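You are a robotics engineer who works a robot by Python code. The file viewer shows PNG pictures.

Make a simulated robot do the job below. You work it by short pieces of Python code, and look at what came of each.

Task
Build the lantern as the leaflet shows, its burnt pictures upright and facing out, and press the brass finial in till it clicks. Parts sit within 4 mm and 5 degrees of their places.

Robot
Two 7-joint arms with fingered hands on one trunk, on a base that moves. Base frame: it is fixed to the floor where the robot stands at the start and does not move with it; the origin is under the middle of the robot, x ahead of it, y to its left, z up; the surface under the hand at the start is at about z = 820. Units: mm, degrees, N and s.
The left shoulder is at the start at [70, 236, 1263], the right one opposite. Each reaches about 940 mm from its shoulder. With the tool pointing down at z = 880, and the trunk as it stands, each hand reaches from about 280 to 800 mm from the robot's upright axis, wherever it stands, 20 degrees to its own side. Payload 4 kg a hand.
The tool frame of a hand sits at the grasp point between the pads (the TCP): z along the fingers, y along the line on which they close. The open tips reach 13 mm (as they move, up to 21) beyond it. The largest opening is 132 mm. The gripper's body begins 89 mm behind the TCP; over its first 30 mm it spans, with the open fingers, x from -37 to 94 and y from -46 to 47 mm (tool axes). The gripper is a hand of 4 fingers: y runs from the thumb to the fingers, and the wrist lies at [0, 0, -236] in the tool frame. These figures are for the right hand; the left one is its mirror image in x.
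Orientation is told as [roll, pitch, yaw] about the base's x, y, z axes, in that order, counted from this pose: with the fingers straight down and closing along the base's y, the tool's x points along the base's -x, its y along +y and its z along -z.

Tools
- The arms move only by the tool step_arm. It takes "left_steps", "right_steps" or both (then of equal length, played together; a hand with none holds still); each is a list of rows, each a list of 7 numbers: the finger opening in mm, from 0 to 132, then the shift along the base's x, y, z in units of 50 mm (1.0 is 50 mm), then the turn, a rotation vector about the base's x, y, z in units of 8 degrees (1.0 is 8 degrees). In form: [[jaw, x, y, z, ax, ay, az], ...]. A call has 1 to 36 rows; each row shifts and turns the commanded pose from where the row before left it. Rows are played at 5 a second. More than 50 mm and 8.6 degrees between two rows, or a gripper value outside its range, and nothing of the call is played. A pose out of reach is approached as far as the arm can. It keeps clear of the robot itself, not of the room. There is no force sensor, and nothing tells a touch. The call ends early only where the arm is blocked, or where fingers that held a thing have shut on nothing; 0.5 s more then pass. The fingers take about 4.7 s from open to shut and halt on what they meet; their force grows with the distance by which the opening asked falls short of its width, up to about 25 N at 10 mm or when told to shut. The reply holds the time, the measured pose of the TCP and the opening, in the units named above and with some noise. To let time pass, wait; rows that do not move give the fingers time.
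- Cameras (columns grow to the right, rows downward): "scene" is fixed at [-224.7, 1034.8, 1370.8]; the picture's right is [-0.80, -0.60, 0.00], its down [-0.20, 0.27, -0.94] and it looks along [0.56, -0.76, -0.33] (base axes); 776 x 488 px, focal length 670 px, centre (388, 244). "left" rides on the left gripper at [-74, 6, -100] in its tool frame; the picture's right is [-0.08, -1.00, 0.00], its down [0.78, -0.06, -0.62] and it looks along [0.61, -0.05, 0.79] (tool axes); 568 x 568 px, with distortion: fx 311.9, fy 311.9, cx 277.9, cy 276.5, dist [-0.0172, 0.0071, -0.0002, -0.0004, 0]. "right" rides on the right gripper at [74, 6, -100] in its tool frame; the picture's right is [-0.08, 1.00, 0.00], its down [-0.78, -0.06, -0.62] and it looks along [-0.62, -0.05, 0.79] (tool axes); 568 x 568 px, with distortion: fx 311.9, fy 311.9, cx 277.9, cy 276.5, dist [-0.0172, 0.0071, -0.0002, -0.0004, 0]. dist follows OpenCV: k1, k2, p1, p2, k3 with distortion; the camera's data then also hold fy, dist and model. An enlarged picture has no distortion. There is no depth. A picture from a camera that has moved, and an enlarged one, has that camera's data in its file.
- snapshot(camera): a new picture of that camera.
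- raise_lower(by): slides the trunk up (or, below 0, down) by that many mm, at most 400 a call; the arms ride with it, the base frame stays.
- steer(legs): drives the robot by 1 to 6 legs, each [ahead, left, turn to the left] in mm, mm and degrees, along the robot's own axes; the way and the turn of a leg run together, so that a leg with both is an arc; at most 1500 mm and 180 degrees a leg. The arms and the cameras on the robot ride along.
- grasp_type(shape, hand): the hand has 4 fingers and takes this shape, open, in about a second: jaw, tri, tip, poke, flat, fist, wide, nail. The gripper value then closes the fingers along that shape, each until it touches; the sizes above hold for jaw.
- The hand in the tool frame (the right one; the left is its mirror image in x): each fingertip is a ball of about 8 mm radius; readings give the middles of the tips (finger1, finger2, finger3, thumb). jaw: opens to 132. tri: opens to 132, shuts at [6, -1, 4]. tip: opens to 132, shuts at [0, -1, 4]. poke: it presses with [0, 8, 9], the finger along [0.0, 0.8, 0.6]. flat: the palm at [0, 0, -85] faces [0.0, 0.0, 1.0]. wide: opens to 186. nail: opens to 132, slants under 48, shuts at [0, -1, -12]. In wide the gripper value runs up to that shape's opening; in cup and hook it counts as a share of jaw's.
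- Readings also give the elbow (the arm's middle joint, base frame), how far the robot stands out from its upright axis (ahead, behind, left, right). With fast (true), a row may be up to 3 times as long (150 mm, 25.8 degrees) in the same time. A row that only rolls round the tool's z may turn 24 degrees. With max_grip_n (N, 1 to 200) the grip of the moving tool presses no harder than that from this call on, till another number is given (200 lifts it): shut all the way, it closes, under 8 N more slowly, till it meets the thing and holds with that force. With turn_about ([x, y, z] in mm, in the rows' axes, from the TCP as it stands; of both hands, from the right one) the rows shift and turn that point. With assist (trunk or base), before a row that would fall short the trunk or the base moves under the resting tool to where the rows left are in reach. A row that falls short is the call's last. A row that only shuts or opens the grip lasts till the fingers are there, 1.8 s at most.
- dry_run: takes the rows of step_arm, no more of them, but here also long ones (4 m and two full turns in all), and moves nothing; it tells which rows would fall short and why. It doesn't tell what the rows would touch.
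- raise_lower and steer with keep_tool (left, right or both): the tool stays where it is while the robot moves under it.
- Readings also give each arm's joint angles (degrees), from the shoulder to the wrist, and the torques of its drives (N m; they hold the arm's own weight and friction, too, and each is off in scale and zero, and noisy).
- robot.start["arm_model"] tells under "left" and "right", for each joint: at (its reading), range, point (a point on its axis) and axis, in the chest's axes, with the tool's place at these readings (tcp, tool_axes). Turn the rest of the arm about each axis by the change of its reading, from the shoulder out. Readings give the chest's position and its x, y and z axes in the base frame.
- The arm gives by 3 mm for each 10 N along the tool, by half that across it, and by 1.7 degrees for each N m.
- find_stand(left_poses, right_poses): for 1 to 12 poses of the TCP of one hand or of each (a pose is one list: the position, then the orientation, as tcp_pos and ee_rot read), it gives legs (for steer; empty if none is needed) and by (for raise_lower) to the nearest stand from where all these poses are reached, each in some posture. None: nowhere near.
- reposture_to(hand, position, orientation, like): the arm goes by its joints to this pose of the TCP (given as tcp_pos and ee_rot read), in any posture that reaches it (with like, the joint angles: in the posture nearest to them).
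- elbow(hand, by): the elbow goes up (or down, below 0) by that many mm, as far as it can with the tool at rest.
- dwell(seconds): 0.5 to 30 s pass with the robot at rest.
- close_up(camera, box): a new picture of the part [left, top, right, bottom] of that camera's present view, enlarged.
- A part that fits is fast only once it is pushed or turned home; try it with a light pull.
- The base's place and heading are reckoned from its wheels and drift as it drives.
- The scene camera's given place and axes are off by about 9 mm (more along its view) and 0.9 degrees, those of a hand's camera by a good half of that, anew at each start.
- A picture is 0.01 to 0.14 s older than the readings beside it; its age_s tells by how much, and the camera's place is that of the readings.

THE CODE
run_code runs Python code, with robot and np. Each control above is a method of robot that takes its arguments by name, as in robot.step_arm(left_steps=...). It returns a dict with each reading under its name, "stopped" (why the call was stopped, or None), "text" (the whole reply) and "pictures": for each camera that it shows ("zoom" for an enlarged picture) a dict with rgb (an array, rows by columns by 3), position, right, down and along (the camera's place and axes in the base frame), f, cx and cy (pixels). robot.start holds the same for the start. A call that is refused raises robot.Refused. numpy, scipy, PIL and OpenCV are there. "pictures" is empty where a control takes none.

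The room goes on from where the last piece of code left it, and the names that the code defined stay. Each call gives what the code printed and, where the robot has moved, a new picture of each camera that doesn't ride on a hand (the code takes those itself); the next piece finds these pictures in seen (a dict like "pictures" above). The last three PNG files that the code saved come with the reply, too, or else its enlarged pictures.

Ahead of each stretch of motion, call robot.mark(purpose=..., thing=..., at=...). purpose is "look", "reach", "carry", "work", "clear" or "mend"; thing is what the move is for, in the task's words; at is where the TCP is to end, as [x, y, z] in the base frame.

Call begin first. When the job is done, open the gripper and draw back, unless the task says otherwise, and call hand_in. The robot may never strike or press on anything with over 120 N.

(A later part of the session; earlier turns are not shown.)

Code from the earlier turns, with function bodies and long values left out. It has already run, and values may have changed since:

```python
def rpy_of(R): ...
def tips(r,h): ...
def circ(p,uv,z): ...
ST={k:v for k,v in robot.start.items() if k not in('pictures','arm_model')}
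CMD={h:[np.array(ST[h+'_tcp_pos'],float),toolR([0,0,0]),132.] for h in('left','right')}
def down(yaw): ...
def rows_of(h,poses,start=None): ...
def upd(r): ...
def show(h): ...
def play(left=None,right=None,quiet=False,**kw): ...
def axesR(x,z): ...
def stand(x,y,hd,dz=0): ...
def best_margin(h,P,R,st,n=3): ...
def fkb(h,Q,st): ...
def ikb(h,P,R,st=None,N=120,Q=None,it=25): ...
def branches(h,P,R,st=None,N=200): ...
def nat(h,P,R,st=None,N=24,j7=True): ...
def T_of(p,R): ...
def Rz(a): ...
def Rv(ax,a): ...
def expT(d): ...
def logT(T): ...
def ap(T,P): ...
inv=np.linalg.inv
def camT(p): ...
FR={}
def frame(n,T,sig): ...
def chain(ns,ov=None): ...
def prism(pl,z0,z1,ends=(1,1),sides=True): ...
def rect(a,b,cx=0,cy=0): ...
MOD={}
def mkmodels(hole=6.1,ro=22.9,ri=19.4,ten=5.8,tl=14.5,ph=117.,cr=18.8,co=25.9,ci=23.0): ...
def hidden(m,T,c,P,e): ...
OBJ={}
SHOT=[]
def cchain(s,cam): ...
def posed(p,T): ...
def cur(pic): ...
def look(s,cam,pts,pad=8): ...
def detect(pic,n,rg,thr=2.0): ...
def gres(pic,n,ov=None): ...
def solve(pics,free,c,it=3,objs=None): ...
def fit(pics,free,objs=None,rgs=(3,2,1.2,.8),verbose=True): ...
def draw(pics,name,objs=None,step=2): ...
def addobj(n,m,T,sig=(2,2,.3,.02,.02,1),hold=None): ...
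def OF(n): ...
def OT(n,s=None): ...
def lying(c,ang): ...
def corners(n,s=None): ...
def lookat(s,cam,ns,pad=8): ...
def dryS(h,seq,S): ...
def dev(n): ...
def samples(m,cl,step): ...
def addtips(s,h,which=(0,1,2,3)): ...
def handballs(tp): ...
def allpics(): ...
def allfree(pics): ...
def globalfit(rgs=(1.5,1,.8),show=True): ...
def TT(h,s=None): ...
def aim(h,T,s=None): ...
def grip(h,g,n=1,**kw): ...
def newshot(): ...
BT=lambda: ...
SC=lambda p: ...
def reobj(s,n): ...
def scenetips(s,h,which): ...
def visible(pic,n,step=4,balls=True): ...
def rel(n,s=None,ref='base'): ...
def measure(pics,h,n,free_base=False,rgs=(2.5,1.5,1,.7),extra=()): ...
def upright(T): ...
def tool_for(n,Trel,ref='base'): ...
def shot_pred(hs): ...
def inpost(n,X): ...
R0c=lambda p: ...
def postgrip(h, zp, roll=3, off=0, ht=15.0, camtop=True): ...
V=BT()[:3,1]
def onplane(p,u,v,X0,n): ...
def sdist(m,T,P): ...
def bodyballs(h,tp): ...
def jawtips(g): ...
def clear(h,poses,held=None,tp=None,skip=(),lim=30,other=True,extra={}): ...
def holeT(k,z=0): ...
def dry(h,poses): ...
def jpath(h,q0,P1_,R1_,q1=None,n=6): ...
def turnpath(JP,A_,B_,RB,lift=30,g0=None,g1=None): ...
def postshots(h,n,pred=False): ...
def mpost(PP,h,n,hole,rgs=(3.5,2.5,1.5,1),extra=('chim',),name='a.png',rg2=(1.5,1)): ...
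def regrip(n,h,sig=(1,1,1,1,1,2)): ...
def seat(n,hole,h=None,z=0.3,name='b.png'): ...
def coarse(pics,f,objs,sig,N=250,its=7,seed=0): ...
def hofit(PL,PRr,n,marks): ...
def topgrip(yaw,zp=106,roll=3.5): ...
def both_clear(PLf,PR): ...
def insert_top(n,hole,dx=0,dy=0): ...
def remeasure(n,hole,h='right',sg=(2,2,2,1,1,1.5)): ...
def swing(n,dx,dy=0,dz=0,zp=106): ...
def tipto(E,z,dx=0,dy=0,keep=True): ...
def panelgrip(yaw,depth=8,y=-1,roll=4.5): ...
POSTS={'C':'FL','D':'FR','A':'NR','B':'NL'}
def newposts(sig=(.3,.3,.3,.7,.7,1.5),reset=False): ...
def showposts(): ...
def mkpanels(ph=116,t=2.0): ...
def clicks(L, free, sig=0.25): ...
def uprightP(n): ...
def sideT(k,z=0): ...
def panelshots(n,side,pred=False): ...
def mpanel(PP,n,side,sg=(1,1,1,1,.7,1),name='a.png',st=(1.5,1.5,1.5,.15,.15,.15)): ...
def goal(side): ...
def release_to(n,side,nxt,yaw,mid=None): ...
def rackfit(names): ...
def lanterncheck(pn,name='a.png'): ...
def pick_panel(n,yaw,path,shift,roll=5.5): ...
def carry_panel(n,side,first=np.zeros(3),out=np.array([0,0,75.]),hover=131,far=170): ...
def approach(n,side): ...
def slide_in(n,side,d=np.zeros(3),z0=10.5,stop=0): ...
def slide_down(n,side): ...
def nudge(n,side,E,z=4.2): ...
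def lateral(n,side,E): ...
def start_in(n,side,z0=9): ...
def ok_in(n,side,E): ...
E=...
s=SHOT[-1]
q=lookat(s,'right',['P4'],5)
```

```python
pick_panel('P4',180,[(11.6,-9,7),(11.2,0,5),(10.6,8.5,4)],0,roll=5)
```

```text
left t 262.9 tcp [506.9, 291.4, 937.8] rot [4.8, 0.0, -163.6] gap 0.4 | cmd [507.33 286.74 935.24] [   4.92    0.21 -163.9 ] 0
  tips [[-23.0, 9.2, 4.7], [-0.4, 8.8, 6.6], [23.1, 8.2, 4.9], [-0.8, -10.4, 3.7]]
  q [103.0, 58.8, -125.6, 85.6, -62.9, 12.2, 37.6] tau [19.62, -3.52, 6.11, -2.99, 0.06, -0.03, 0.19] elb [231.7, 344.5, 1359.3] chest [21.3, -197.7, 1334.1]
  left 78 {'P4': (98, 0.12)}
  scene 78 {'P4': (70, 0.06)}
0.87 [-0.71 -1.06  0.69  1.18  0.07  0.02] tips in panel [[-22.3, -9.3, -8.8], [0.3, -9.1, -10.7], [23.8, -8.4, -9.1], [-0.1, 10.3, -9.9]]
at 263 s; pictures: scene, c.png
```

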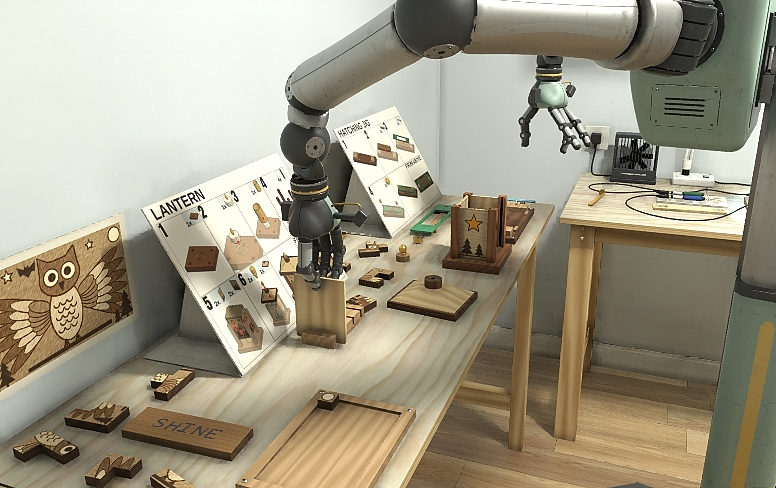

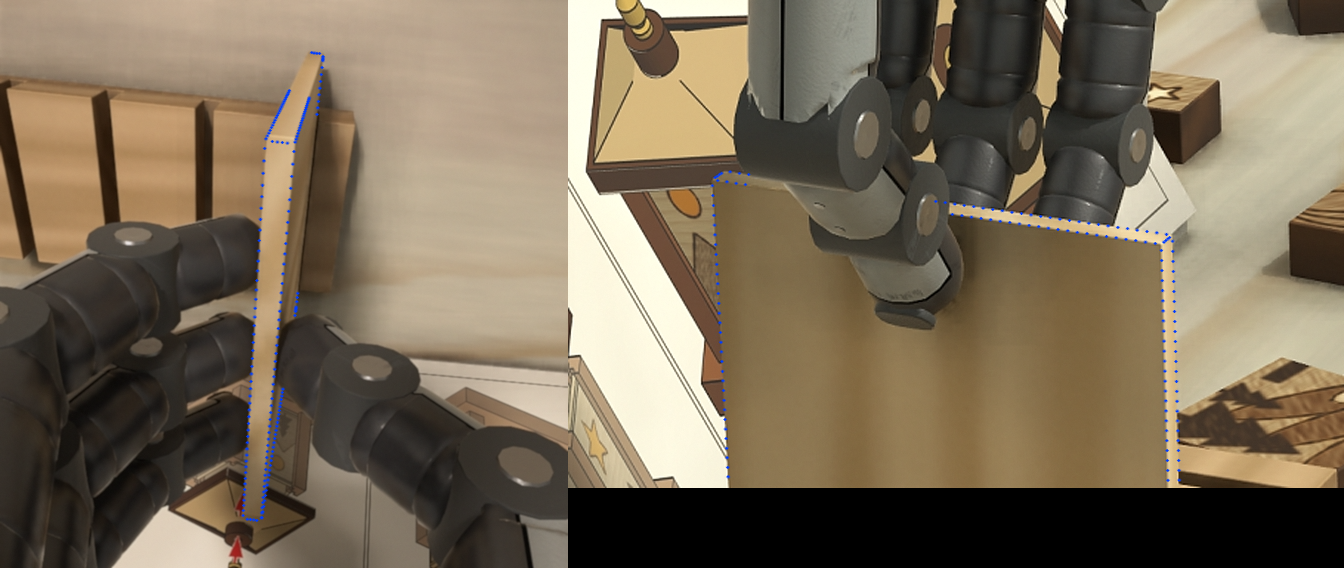

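```python
yawstep=-90
print(rpy_of(tool_for('P4',sideT('N',0))[:3,:3]), logT(rel('P4')))
PP,E=carry_panel('P4','N',np.zeros(3),np.array([0,0,75.])-V*30)
```

```text
[  6.19   0.08 107.24] [163.53 473.   102.01   1.19   0.05  -1.14]
  left 79 {'P4': (91, 0.11)}
  scene 79 {'P4': (143, 0.08)}
0.78 [ 0.33  0.48  0.05 -1.2  -1.39  0.39]
clear 25 {('held', 'rack'): (17.4, 0), ('held', 'leaf1'): (38.9, 0), ('held', 'table'): (37.3, 0), ('held', 'B'): (9.6, 24), ('held', 'P3'): (16.0, 24), ('held', 'A'): (9.6, 24), ('held', 'P1'): (14.8, 24)}
every row is in reach
left t 270.5 tcp [449.1, -219.3, 1082.7] rot [4.7, -1.3, 107.0] gap 0.4 | cmd [ 451.36 -225.17 1079.6 ] [  5.    -1.32 106.86] 0.0
  tips [[-22.6, 8.4, 5.0], [0.7, 7.9, 5.2], [22.5, 9.6, 5.7], [-0.8, -10.4, 3.7]]
  q [117.7, 0.0, -110.2, 99.6, -64.8, 28.7, 21.3] tau [20.52, 4.22, 5.78, -4.58, -0.03, -0.08, 0.2] elb [375.2, 44.6, 1484.8] chest [20.9, -199.7, 1333.8]
0.75 0.83 0.82
 fit [('l', (113, 0.09)), ('l', (72, 0.06)), ('l', (19, 0.11)), ('s', (67, 0.12)), ('s', (143, 0.25)), ('r', (56, 0.14)), ('r', (55, 0.12))]
 panel [ -4.32  -0.15 131.63   0.71   1.61  -0.9 ] grip [-1.02  0.26 -0.41  0.58  1.48 -1.04]
 bottom corners [[-54.54, 2.04, 17.01], [39.41, 0.59, 14.36]] post tops [[51.6, 0.19, 3.39], [-52.23, 0.29, 3.4]]
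at 271 s; pictures: scene, c.png, a.png
```

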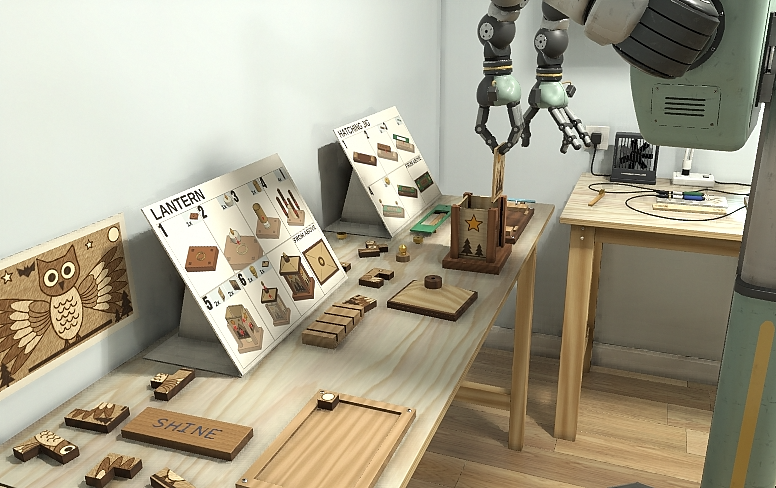

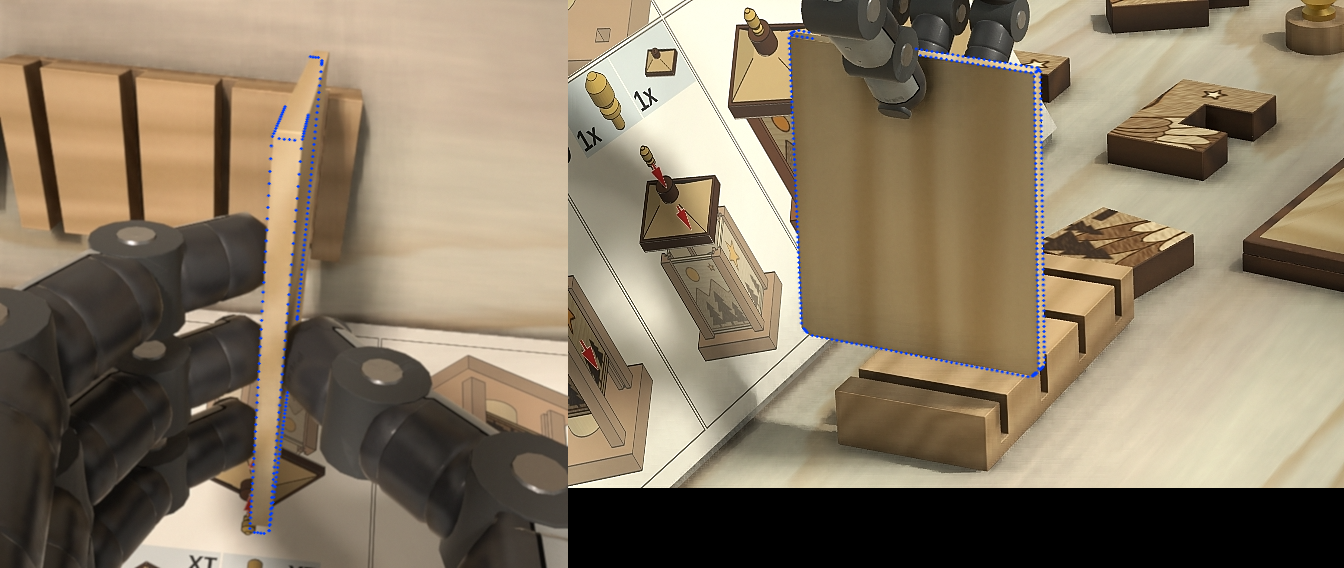

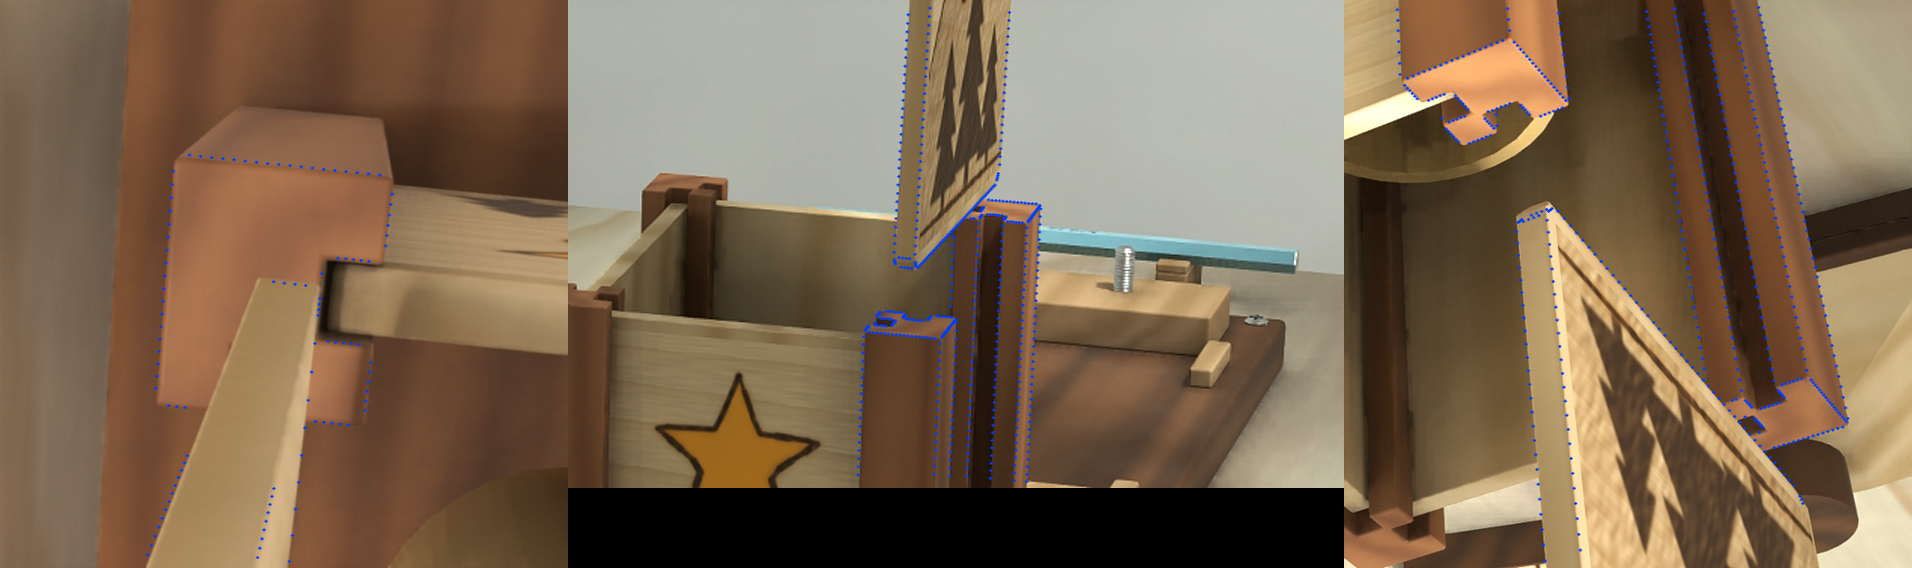

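```python
draw([PP[0],PP[4],PP[6]],'b.png',objs=['P4','A','B'])
s=SHOT[-1]
q=lookat(s,'right',['P4'],5); q2=look(s,'scene',tips(ST,'left'),25)
draw([q,q2],'c.png',objs=['P4'])
print(dev(f"left{s['k']}"),dev(f"right{s['k']}"))
print(MOD['wide']['box'])
```

```text
[ 0.75 -1.74  0.86  0.03 -0.09 -0.19] [-0.48 -0.85  1.11  0.05 -0.05  0.1 ]
[((-47, -2.45, -113), (47, 2.45, 0)), ((-44, -2.45, -116), (44, 2.45, 0))]
at 271 s; pictures: b.png, c.png
```

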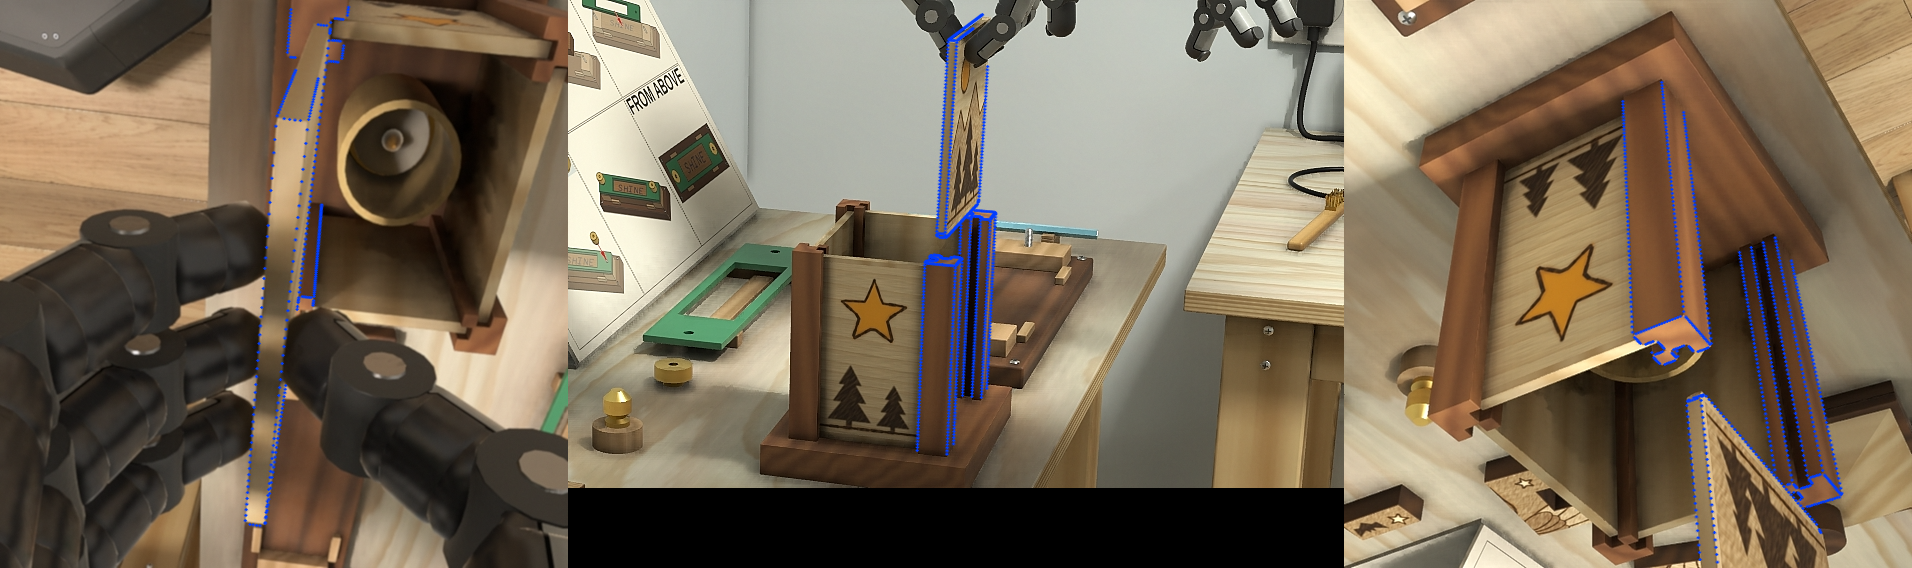

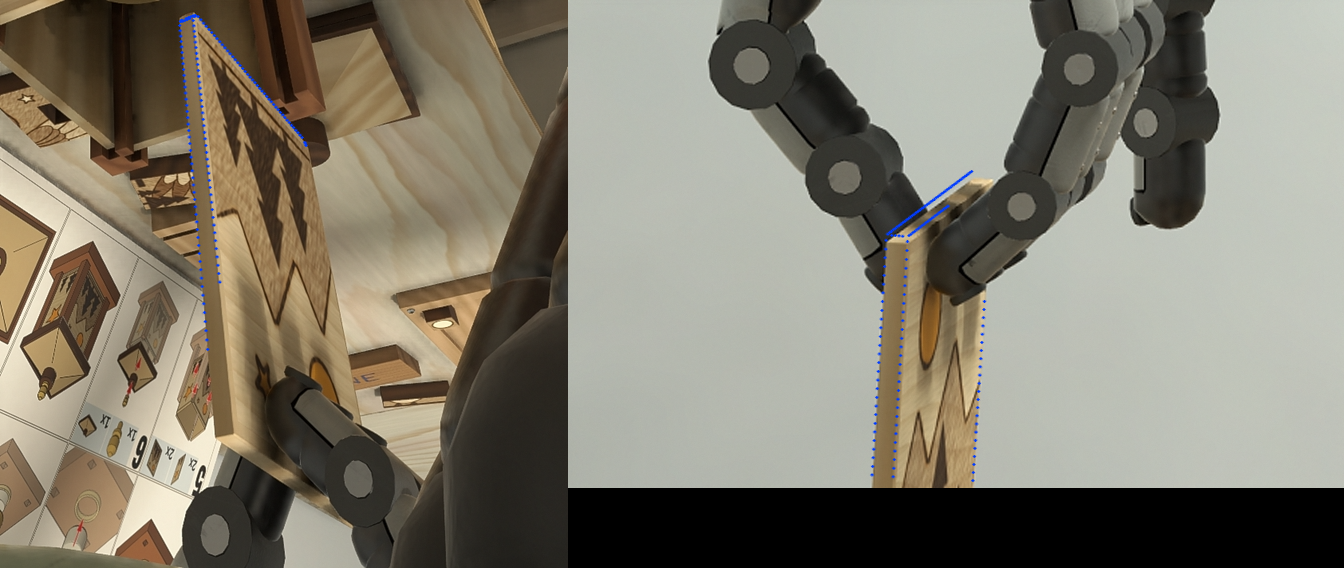

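```python
s=SHOT[-1]; Lk=f"left{s['k']}"; Rk=f"right{s['k']}"
P=[p for p in PP if p]+[q,q2]
f_=OF('P4'); Tsave=FR[f_]['T'].copy(); TL=FR[Lk]['T'].copy(); TR=FR[Rk]['T'].copy()
def pr(pic,n,Pl):
    X=ap(inv(chain(pic['cc']))@chain(pic['s']['obj'][n][1]),np.array(Pl,float)); p=pic['p']; return (X[...,:2]/X[...,2:]*p['f']+[p['cx'],p['cy']])
print(pr(q,'P4',[[47,-2.45,0],[47,2.45,0]]),pr(q2,'P4',[[-47,2.45,0],[-47,-2.45,0],[47,2.45,0],[47,-2.45,0]]))
FR[f_]['T']=FR[f_]['T0'].copy()
fit([PP[0]],[f_],objs=['P4'],rgs=(1,.7)); print(dev(f_))
draw([PP[0],PP[1],PP[2]],'b.png',objs=['P4','base',*POSTS])
print(pr(q,'P4',[[47,-2.45,0],[47,2.45,0]]),pr(q2,'P4',[[-47,2.45,0],[-47,-2.45,0],[47,2.45,0],[47,-2.45,0]]))
draw([q,q2,PP[3]],'c.png',objs=['P4'])
```

```text
[[235.34 442.32]
 [215.59 446.24]] [[318.03 234.45]
 [339.36 236.04]
 [404.24 170.16]
 [424.44 171.59]]
  left 80 {'P4': (92, 0.12)}
[-0.71  0.31  0.03  0.12 -0.72 -0.8 ]
[[234.97 454.7 ]
 [215.06 458.39]] [[318.68 240.29]
 [340.02 241.7 ]
 [403.96 160.65]
 [424.2  161.89]]
at 271 s; pictures: b.png
```

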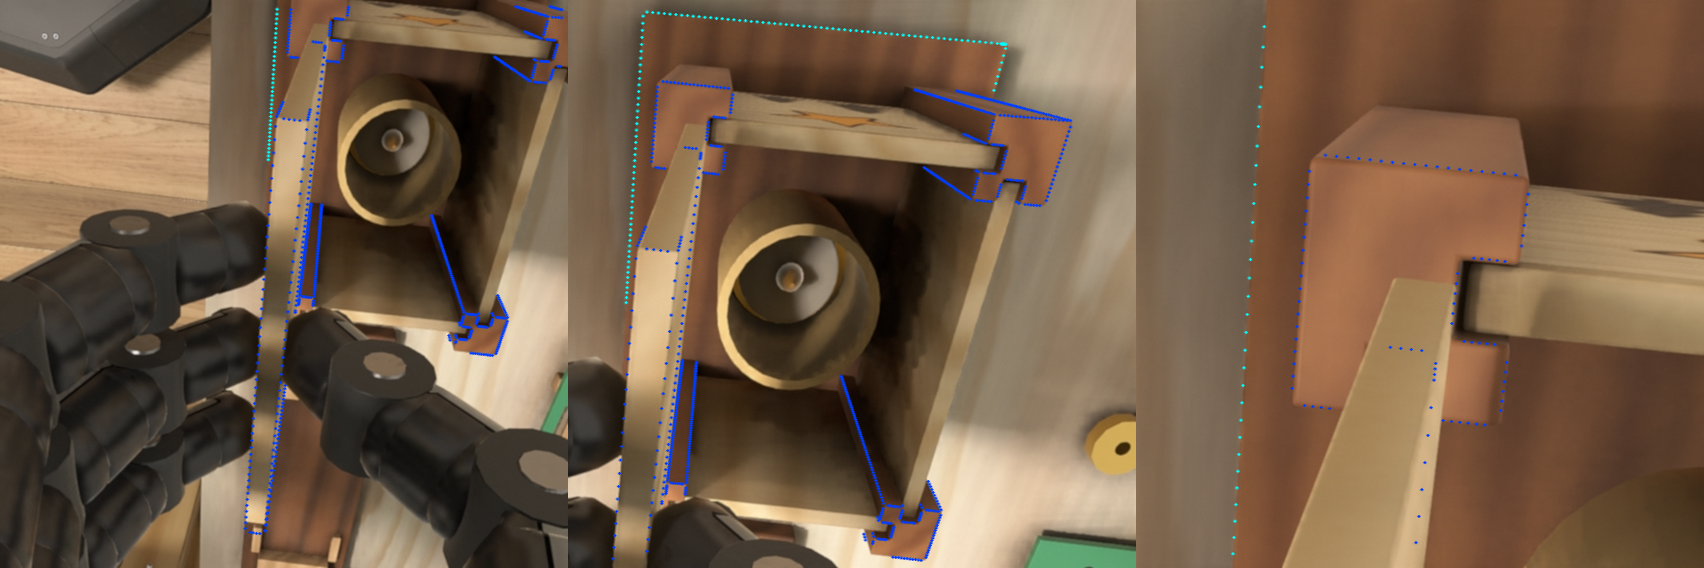

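```python
FR[f_]['T']=Tsave.copy()
def panelshots2(n,side,pred=True):
    PP=panelshots(n,side,pred); s=SHOT[-1]; w=MOD[OBJ[n][0]]['box'][0][1][0]
    return PP+[look(s,'scene',ap(OT(n),[[-w,0,0],[w,0,0]]),12)]
PP=panelshots2('P4','N'); E=mpanel(PP,'P4','N',sg=(.5,.5,1,.5,.5,.5),st=(1,1,1.5,.1,.1,.1))
s=SHOT[-1]; print(dev(f"left{s['k']}"))
draw([PP[0],PP[1],PP[7]],'b.png',objs=['P4','base',*POSTS])
```

```text
0.83 0.91 0.85
 fit [('l', (114, 0.1)), ('l', (72, 0.08)), ('l', (18, 0.12)), ('s', (70, 0.19)), ('s', (141, 0.18)), ('r', (54, 0.12)), ('r', (58, 0.13)), ('s', (65, 0.23))]
 panel [ -4.23  -0.24 130.38   0.78   1.63  -0.9 ] grip [ 0.24 -0.08 -1.19  0.06  0.05 -0.01]
 bottom corners [[-54.49, 2.11, 15.78], [39.46, 0.64, 13.09]] post tops [[51.59, 0.22, 3.38], [-52.27, 0.28, 3.43]]
[ 0.65 -1.73  0.91  0.04 -0.06 -0.2 ]
at 271 s; pictures: a.png, b.png
```

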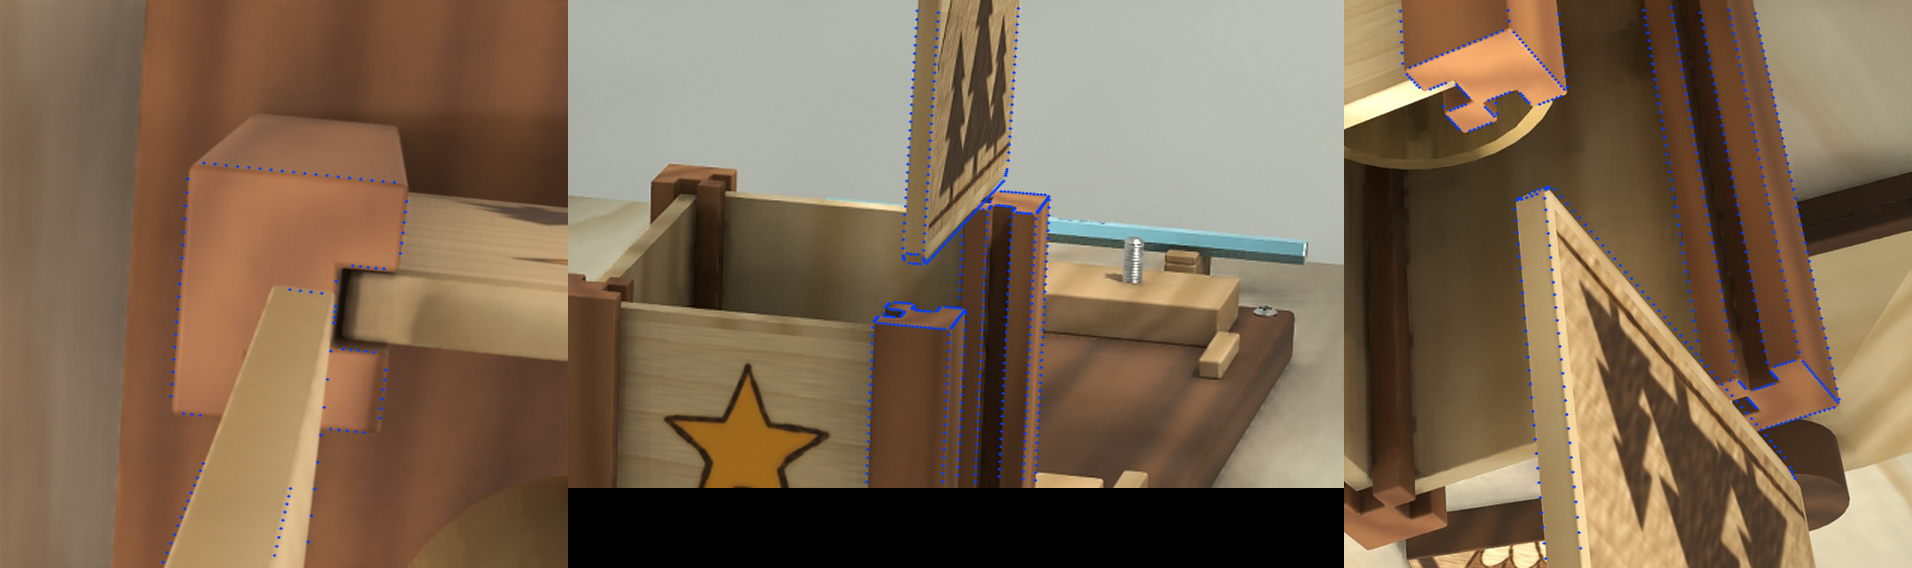

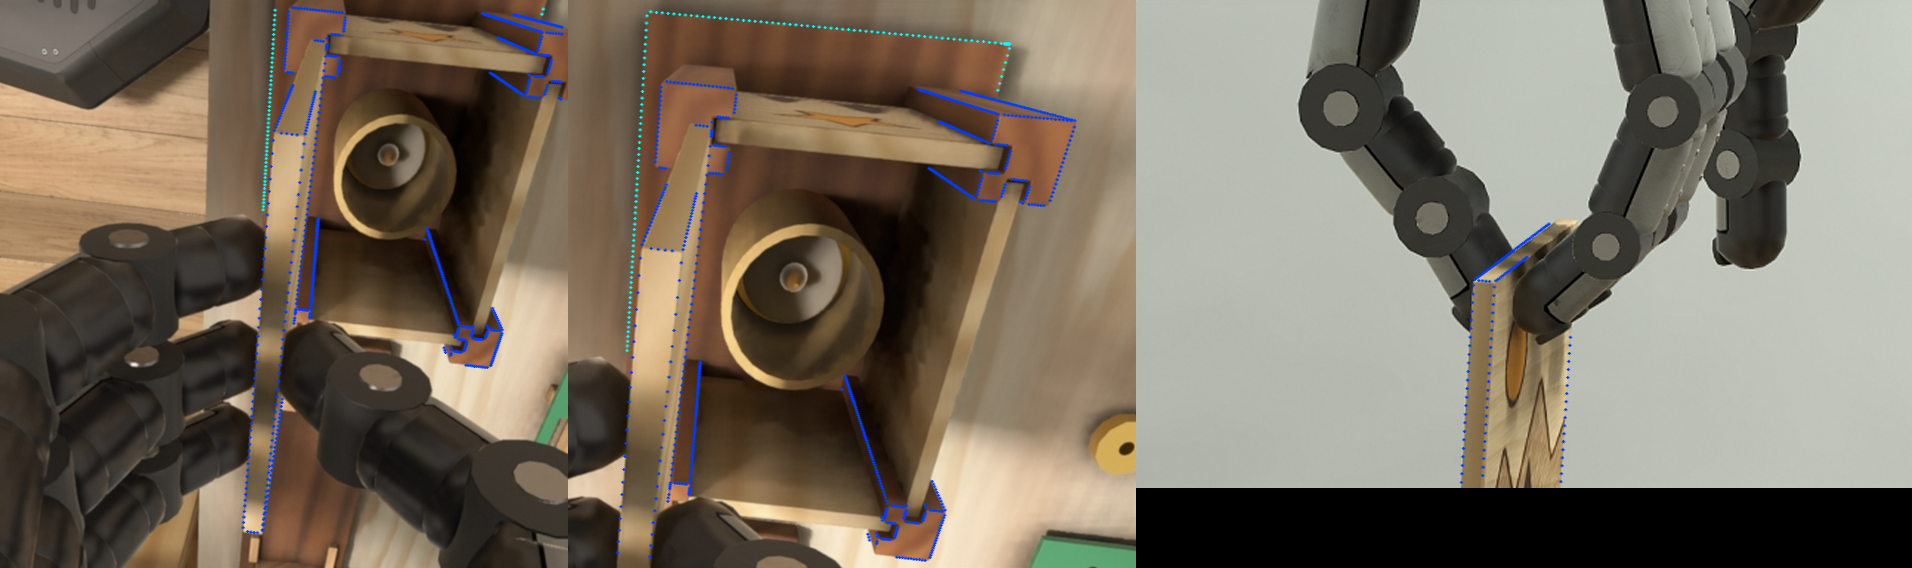

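```python
PP,E=approach('P4','N'); print(lateral('P4','N',E))
```

```text
0.78 0.92 0.89
 fit [('l', (114, 0.08)), ('l', (72, 0.09)), ('l', (10, 0.09)), ('s', (74, 0.15)), ('s', (147, 0.29)), ('r', (59, 0.12)), ('r', (67, 0.11))]
 panel [ -0.18   0.48 120.87   0.19   0.25  -0.01] grip [-0.27  0.07  1.07 -0.    0.02  0.02]
 bottom corners [[-47.68, 0.87, 5.07], [46.31, 0.86, 4.67]] post tops [[51.6, 0.15, 3.41], [-52.27, 0.23, 3.44]]
[0.64 0.71]
at 272 s; pictures: scene, a.png
```

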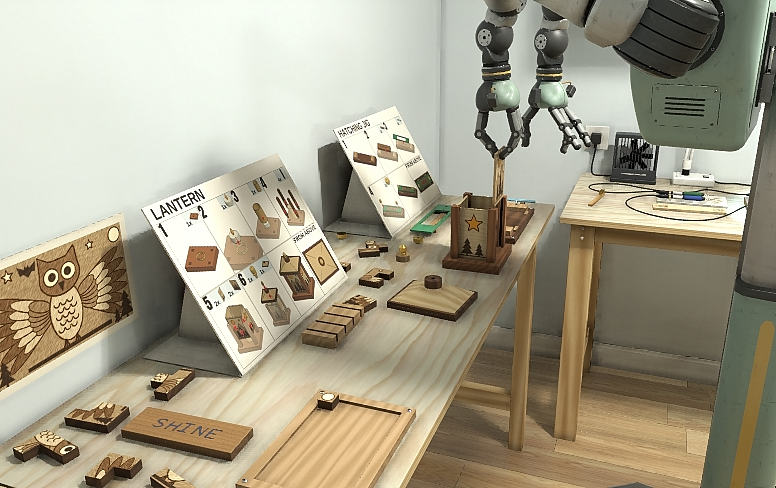

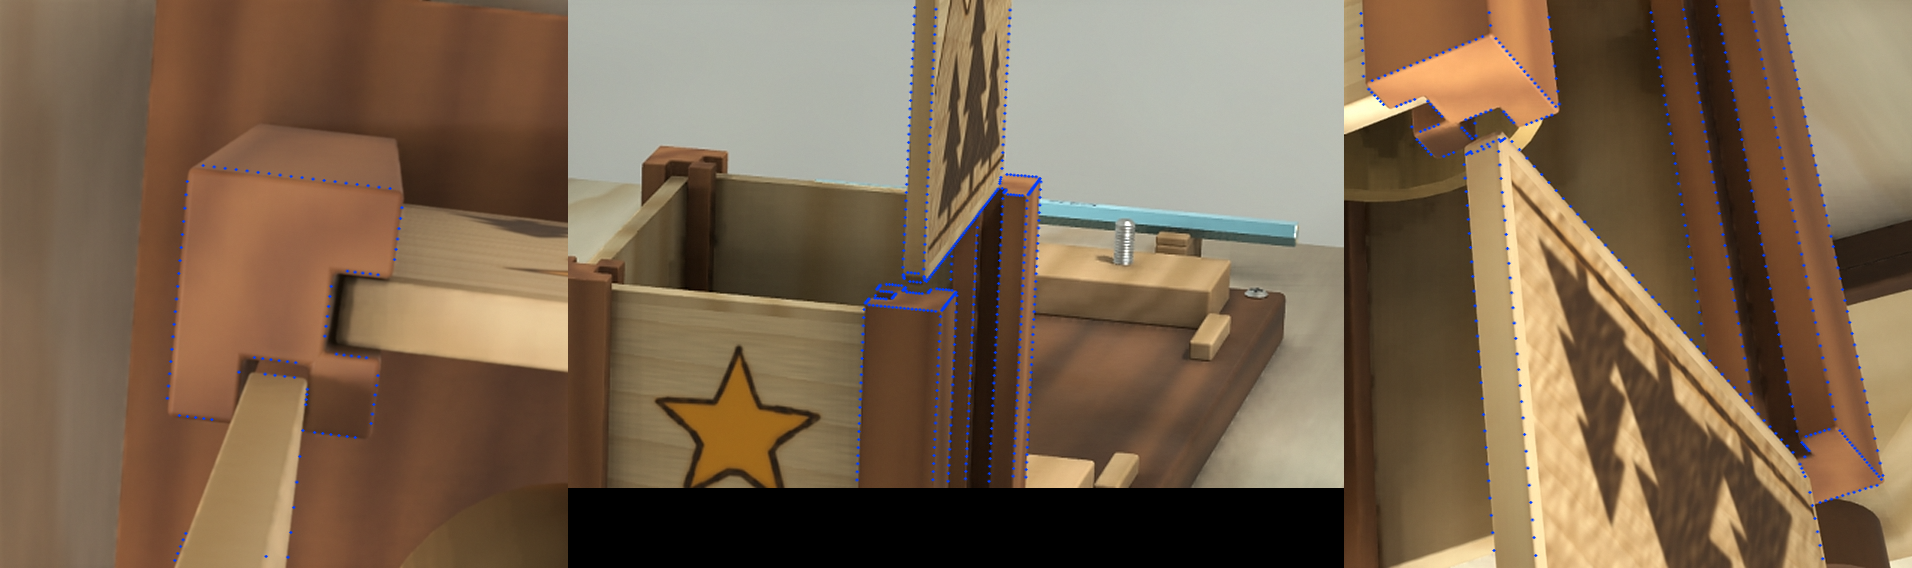

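```python
PP,E=nudge('P4','N',E); l=lateral('P4','N',E); print(l)
if abs(l).max()<.55:
    PP,E=start_in('P4','N'); print(ok_in('P4','N',E), lateral('P4','N',E))
```

```text
0.83 0.93 0.84
 fit [('l', (106, 0.07)), ('l', (66, 0.07)), ('l', (7, 0.09)), ('s', (71, 0.17)), ('s', (149, 0.37)), ('r', (60, 0.08)), ('r', (68, 0.07))]
 panel [  0.35   0.23 120.22  -0.28  -0.51   1.41] grip [-0.09  0.11  0.04 -0.48 -0.74  1.39]
 bottom corners [[-45.59, -1.49, 3.81], [48.38, 0.83, 4.64]] post tops [[51.65, 0.2, 3.4], [-52.24, 0.27, 3.47]]
[-1.75  0.62]
at 273 s; pictures: scene, a.png
```

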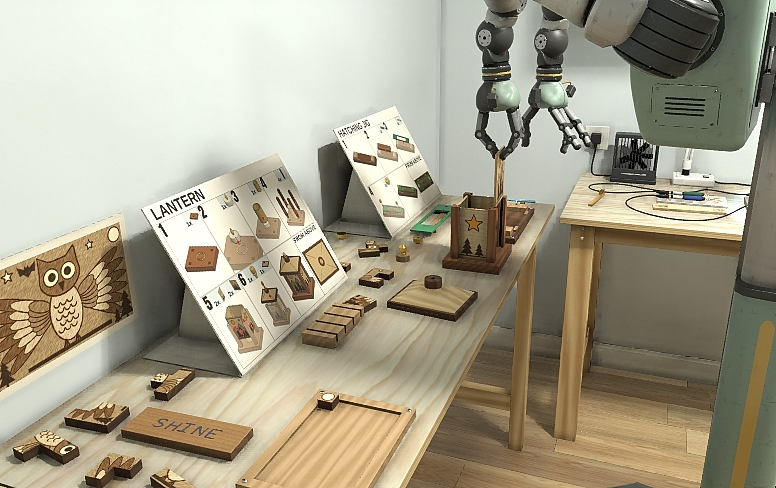

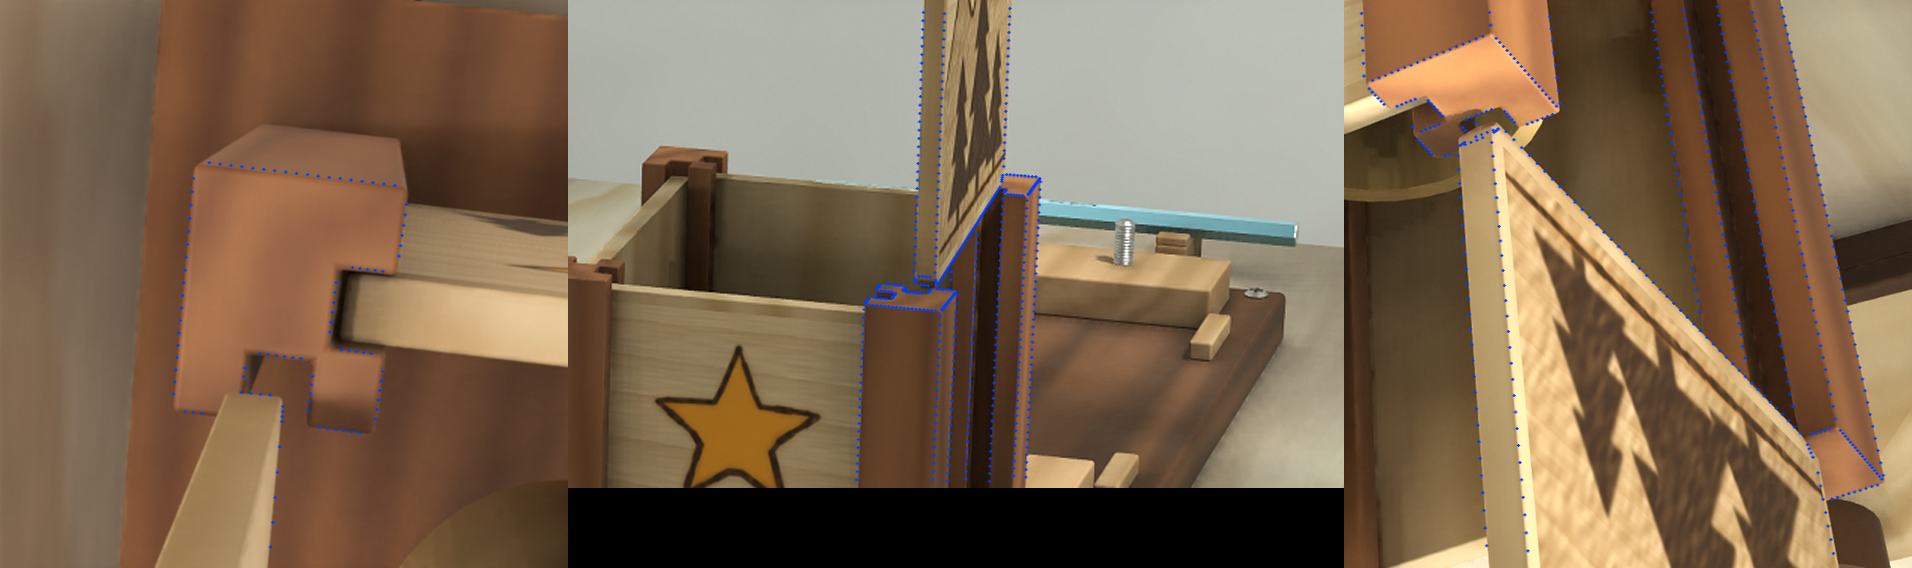

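```python
show('left')
PP=panelshots2('P4','N'); E=mpanel(PP,'P4','N',sg=(.5,.5,1,.5,.5,.5),st=(1,1,1.5,.1,.1,.1))
print('tips in panel',ap(inv(FR[OF('P4')]['T']),ST['left_fingertips']).round(1).tolist())
draw([PP[0],PP[7]],'b.png',objs=['P4'])
```

```text
left t 272.8 tcp [452.0, -224.1, 1071.8] rot [5.5, 0.1, 107.9] gap 0.7 | cmd [ 452.44 -229.38 1069.79] [  5.78   0.31 107.68] 0
  tips [[-23.0, 9.2, 4.2], [0.7, 7.9, 5.2], [23.1, 7.7, 5.0], [-0.8, -10.4, 3.7]]
  q [115.9, 0.5, -110.4, 99.5, -63.5, 27.1, 22.1] tau [21.1, 3.47, 6.05, -4.41, -0.08, -0.17, 0.21] elb [378.4, 49.6, 1474.3] chest [21.0, -199.7, 1333.9]
0.84 0.92 0.88
 fit [('l', (106, 0.1)), ('l', (65, 0.06)), ('l', (7, 0.13)), ('s', (70, 0.23)), ('s', (147, 0.14)), ('r', (62, 0.23)), ('r', (67, 0.15)), ('s', (75, 0.19))]
 panel [  0.51   0.14 119.36  -0.22  -0.48   1.36] grip [ 0.13 -0.06 -0.73  0.04  0.01 -0.04]
 bottom corners [[-45.49, -1.42, 2.97], [48.48, 0.81, 3.76]] post tops [[51.59, 0.21, 3.38], [-52.25, 0.27, 3.47]]
tips in panel [[-21.8, -9.6, -7.1], [1.9, -8.7, -8.4], [24.3, -8.8, -8.4], [0.6, 9.6, -8.6]]
at 273 s; pictures: a.png, b.png
```

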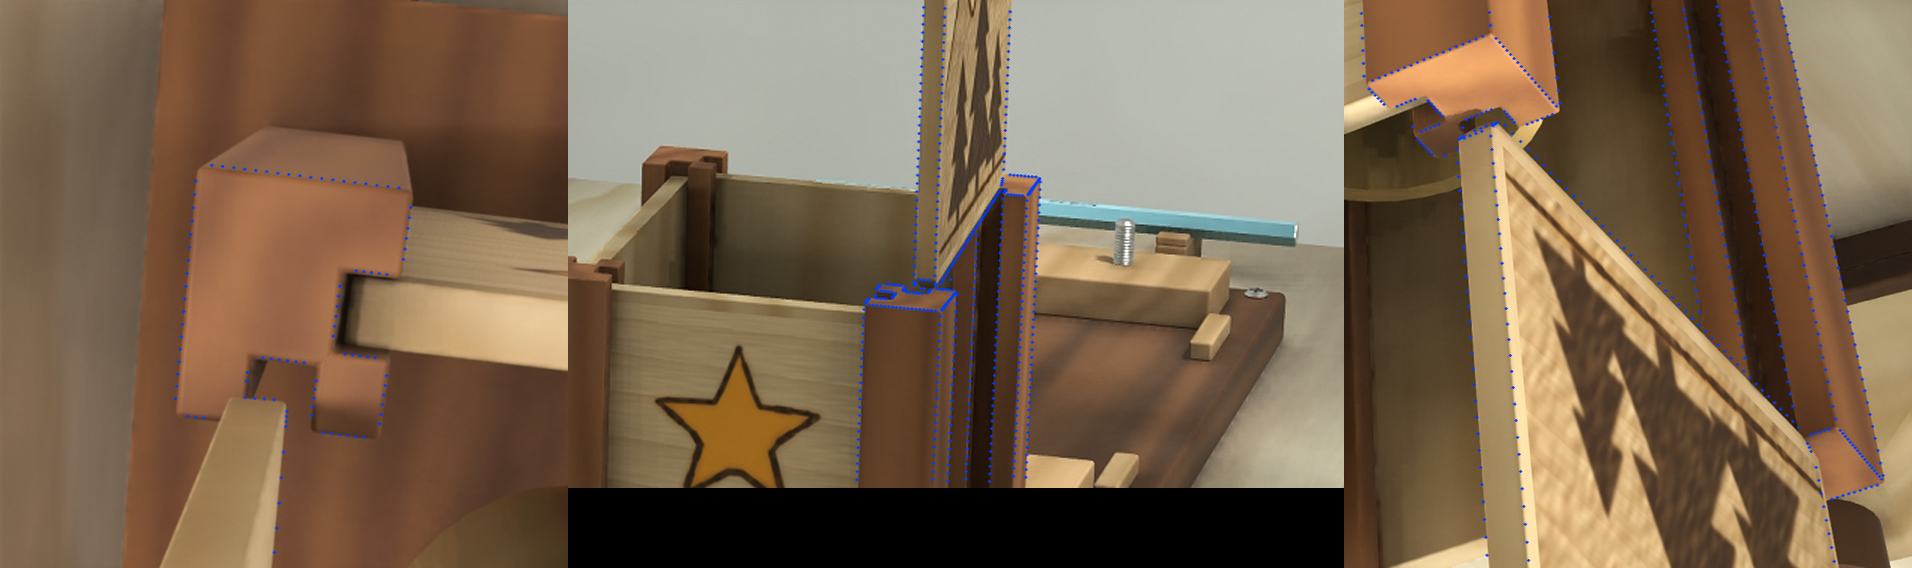

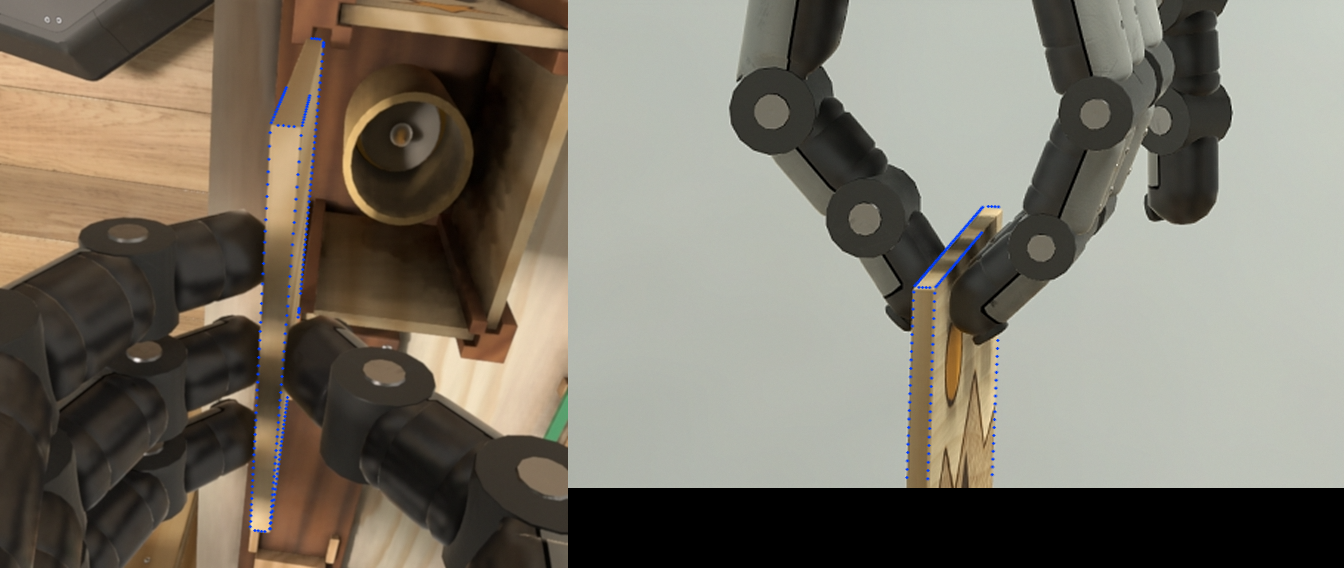

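```python
p,R=aim('left',tool_for('P4',sideT('N',119.5)@goal('N')))
print(p-CMD['left'][0])
play(left=[(p+[0,0,.3],R,0),(p,R,0)],quiet=True); show('left')
PP=panelshots('P4','N',True); E=mpanel(PP,'P4','N',sg=(.5,.5,.7,.5,.5,.8),st=(.7,.7,.7,.1,.1,.1)); l=lateral('P4','N',E); print(l)
```

```text
[-0.18  0.87  0.12]
left t 273.6 tcp [451.6, -222.7, 1071.5] rot [5.4, 0.2, 106.3] gap 0.8 | cmd [ 452.26 -228.52 1069.91] [  5.56  -0.17 106.29] 0
  tips [[-23.0, 9.2, 4.2], [0.7, 7.9, 5.2], [23.1, 9.1, 4.5], [-0.8, -10.4, 3.7]]
  q [116.1, 0.4, -110.6, 99.4, -63.4, 27.4, 20.5] tau [21.37, 3.98, 5.94, -4.48, -0.06, -0.09, 0.16] elb [375.6, 47.4, 1476.3] chest [20.9, -199.6, 1333.9]
0.79 0.92 0.87
 fit [('l', (108, 0.07)), ('l', (67, 0.07)), ('l', (8, 0.12)), ('s', (72, 0.2)), ('s', (144, 0.3)), ('r', (60, 0.14)), ('r', (67, 0.12))]
 panel [ -0.96   0.15 120.33  -0.32  -0.42  -0.64] grip [-0.12  0.01  0.49 -0.03  0.08 -0.52]
 bottom corners [[-47.12, 0.02, 3.99], [46.87, -1.03, 4.68]] post tops [[51.49, 0.18, 3.39], [-52.37, 0.23, 3.49]]
[-0.21 -1.21]
at 274 s; pictures: scene, a.png
```

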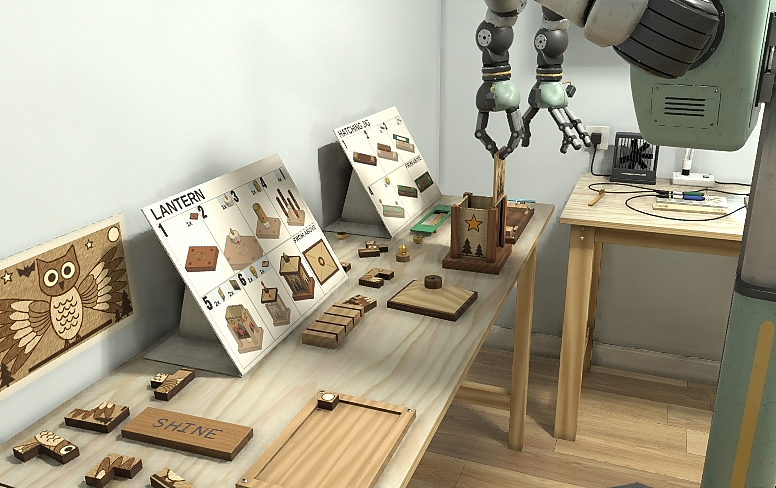

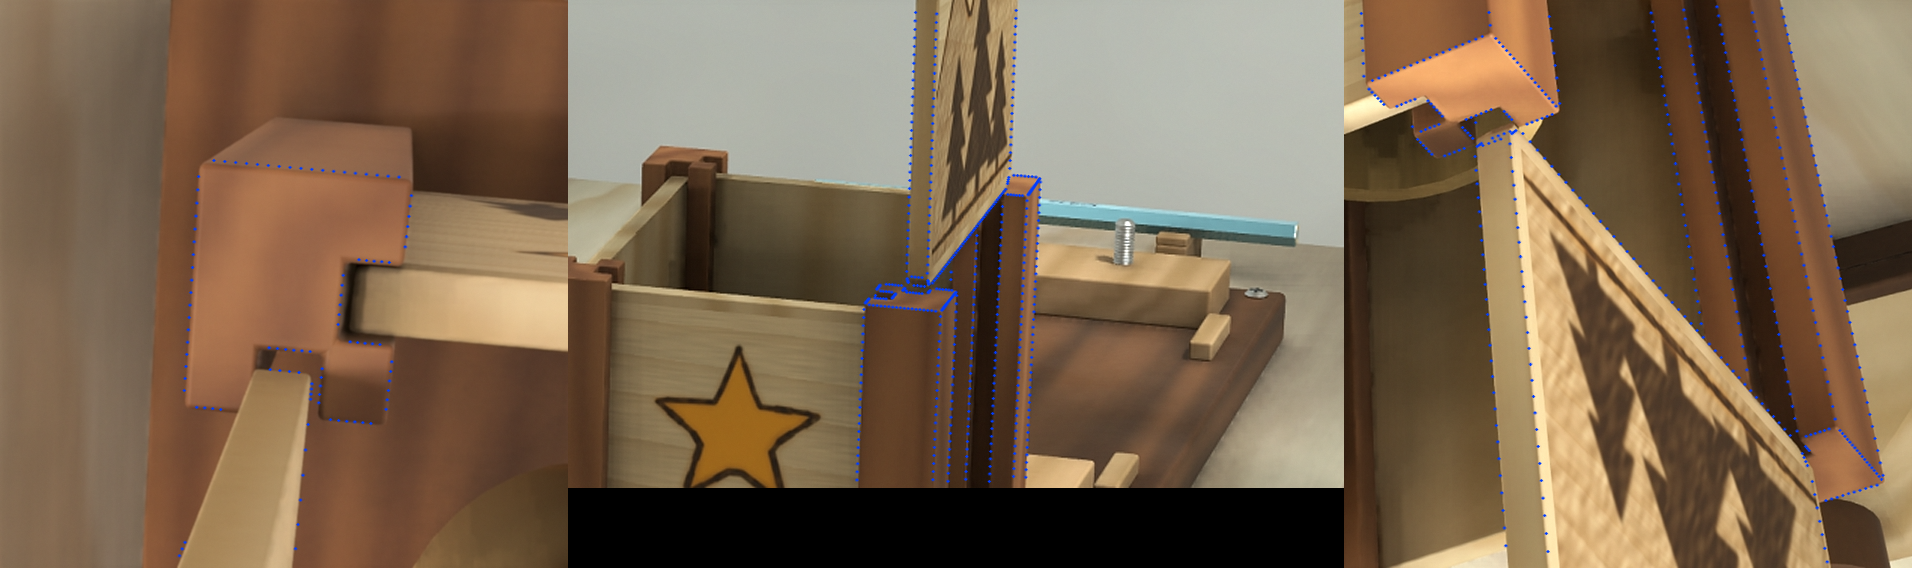

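```python
g=goal('N'); dyaw=logT(g)[5]-logT(E)[5]; Rn=Rz(dyaw)@E[:3,:3]; b=np.array([g[0,3],g[1,3],4.3])
p,R=aim('left',tool_for('P4',sideT('N')@T_of(b-Rn@[0,0,-116],Rn))); print(p-CMD['left'][0])
robot.mark(purpose='work',thing='panel',at=[float(x) for x in p-[0,0,120]])
play(left=[(p,R,0),(p-[0,0,.6],R,0),(p-[0,0,1.8],R,0),(p-[0,0,3.5],R,0)])
PP=panelshots('P4','N',True); E=mpanel(PP,'P4','N',sg=(.7,.7,1.2,.7,.7,.8),st=(.7,.7,1,.1,.1,.1)); l=lateral('P4','N',E); print(l)
```

```text
[ 0.59  0.52 -0.04]
left t 274.7 tcp [451.3, -222.3, 1068.8] rot [5.5, 0.0, 106.8] gap 0.8 | cmd [ 452.85 -228.   1066.38] [  5.56  -0.17 106.9 ] 0
  tips [[-23.0, 9.2, 4.2], [0.7, 7.9, 5.2], [23.1, 9.1, 4.5], [-0.8, -10.4, 3.7]]
  q [115.7, 0.5, -110.8, 99.4, -63.4, 27.0, 20.9] tau [20.38, 2.73, 5.92, -4.7, 0.0, -0.1, 0.23] elb [383.0, 49.2, 1473.4] chest [21.0, -199.7, 1333.8]
0.83 0.93 0.92
 fit [('l', (103, 0.08)), ('l', (62, 0.06)), ('l', (6, 0.07)), ('s', (65, 0.09)), ('s', (136, 0.23)), ('r', (53, 0.07)), ('r', (61, 0.06))]
 panel [ -1.18   0.91 117.64  -0.35  -0.24  -0.15] grip [-0.06  0.03  0.71  0.   -0.01  0.  ]
 bottom corners [[-47.71, 0.34, 1.45], [46.29, 0.09, 1.83]] post tops [[51.57, 0.18, 3.38], [-52.19, 0.23, 3.41]]
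[ 0.11 -0.09]
at 275 s; pictures: scene, a.png
```

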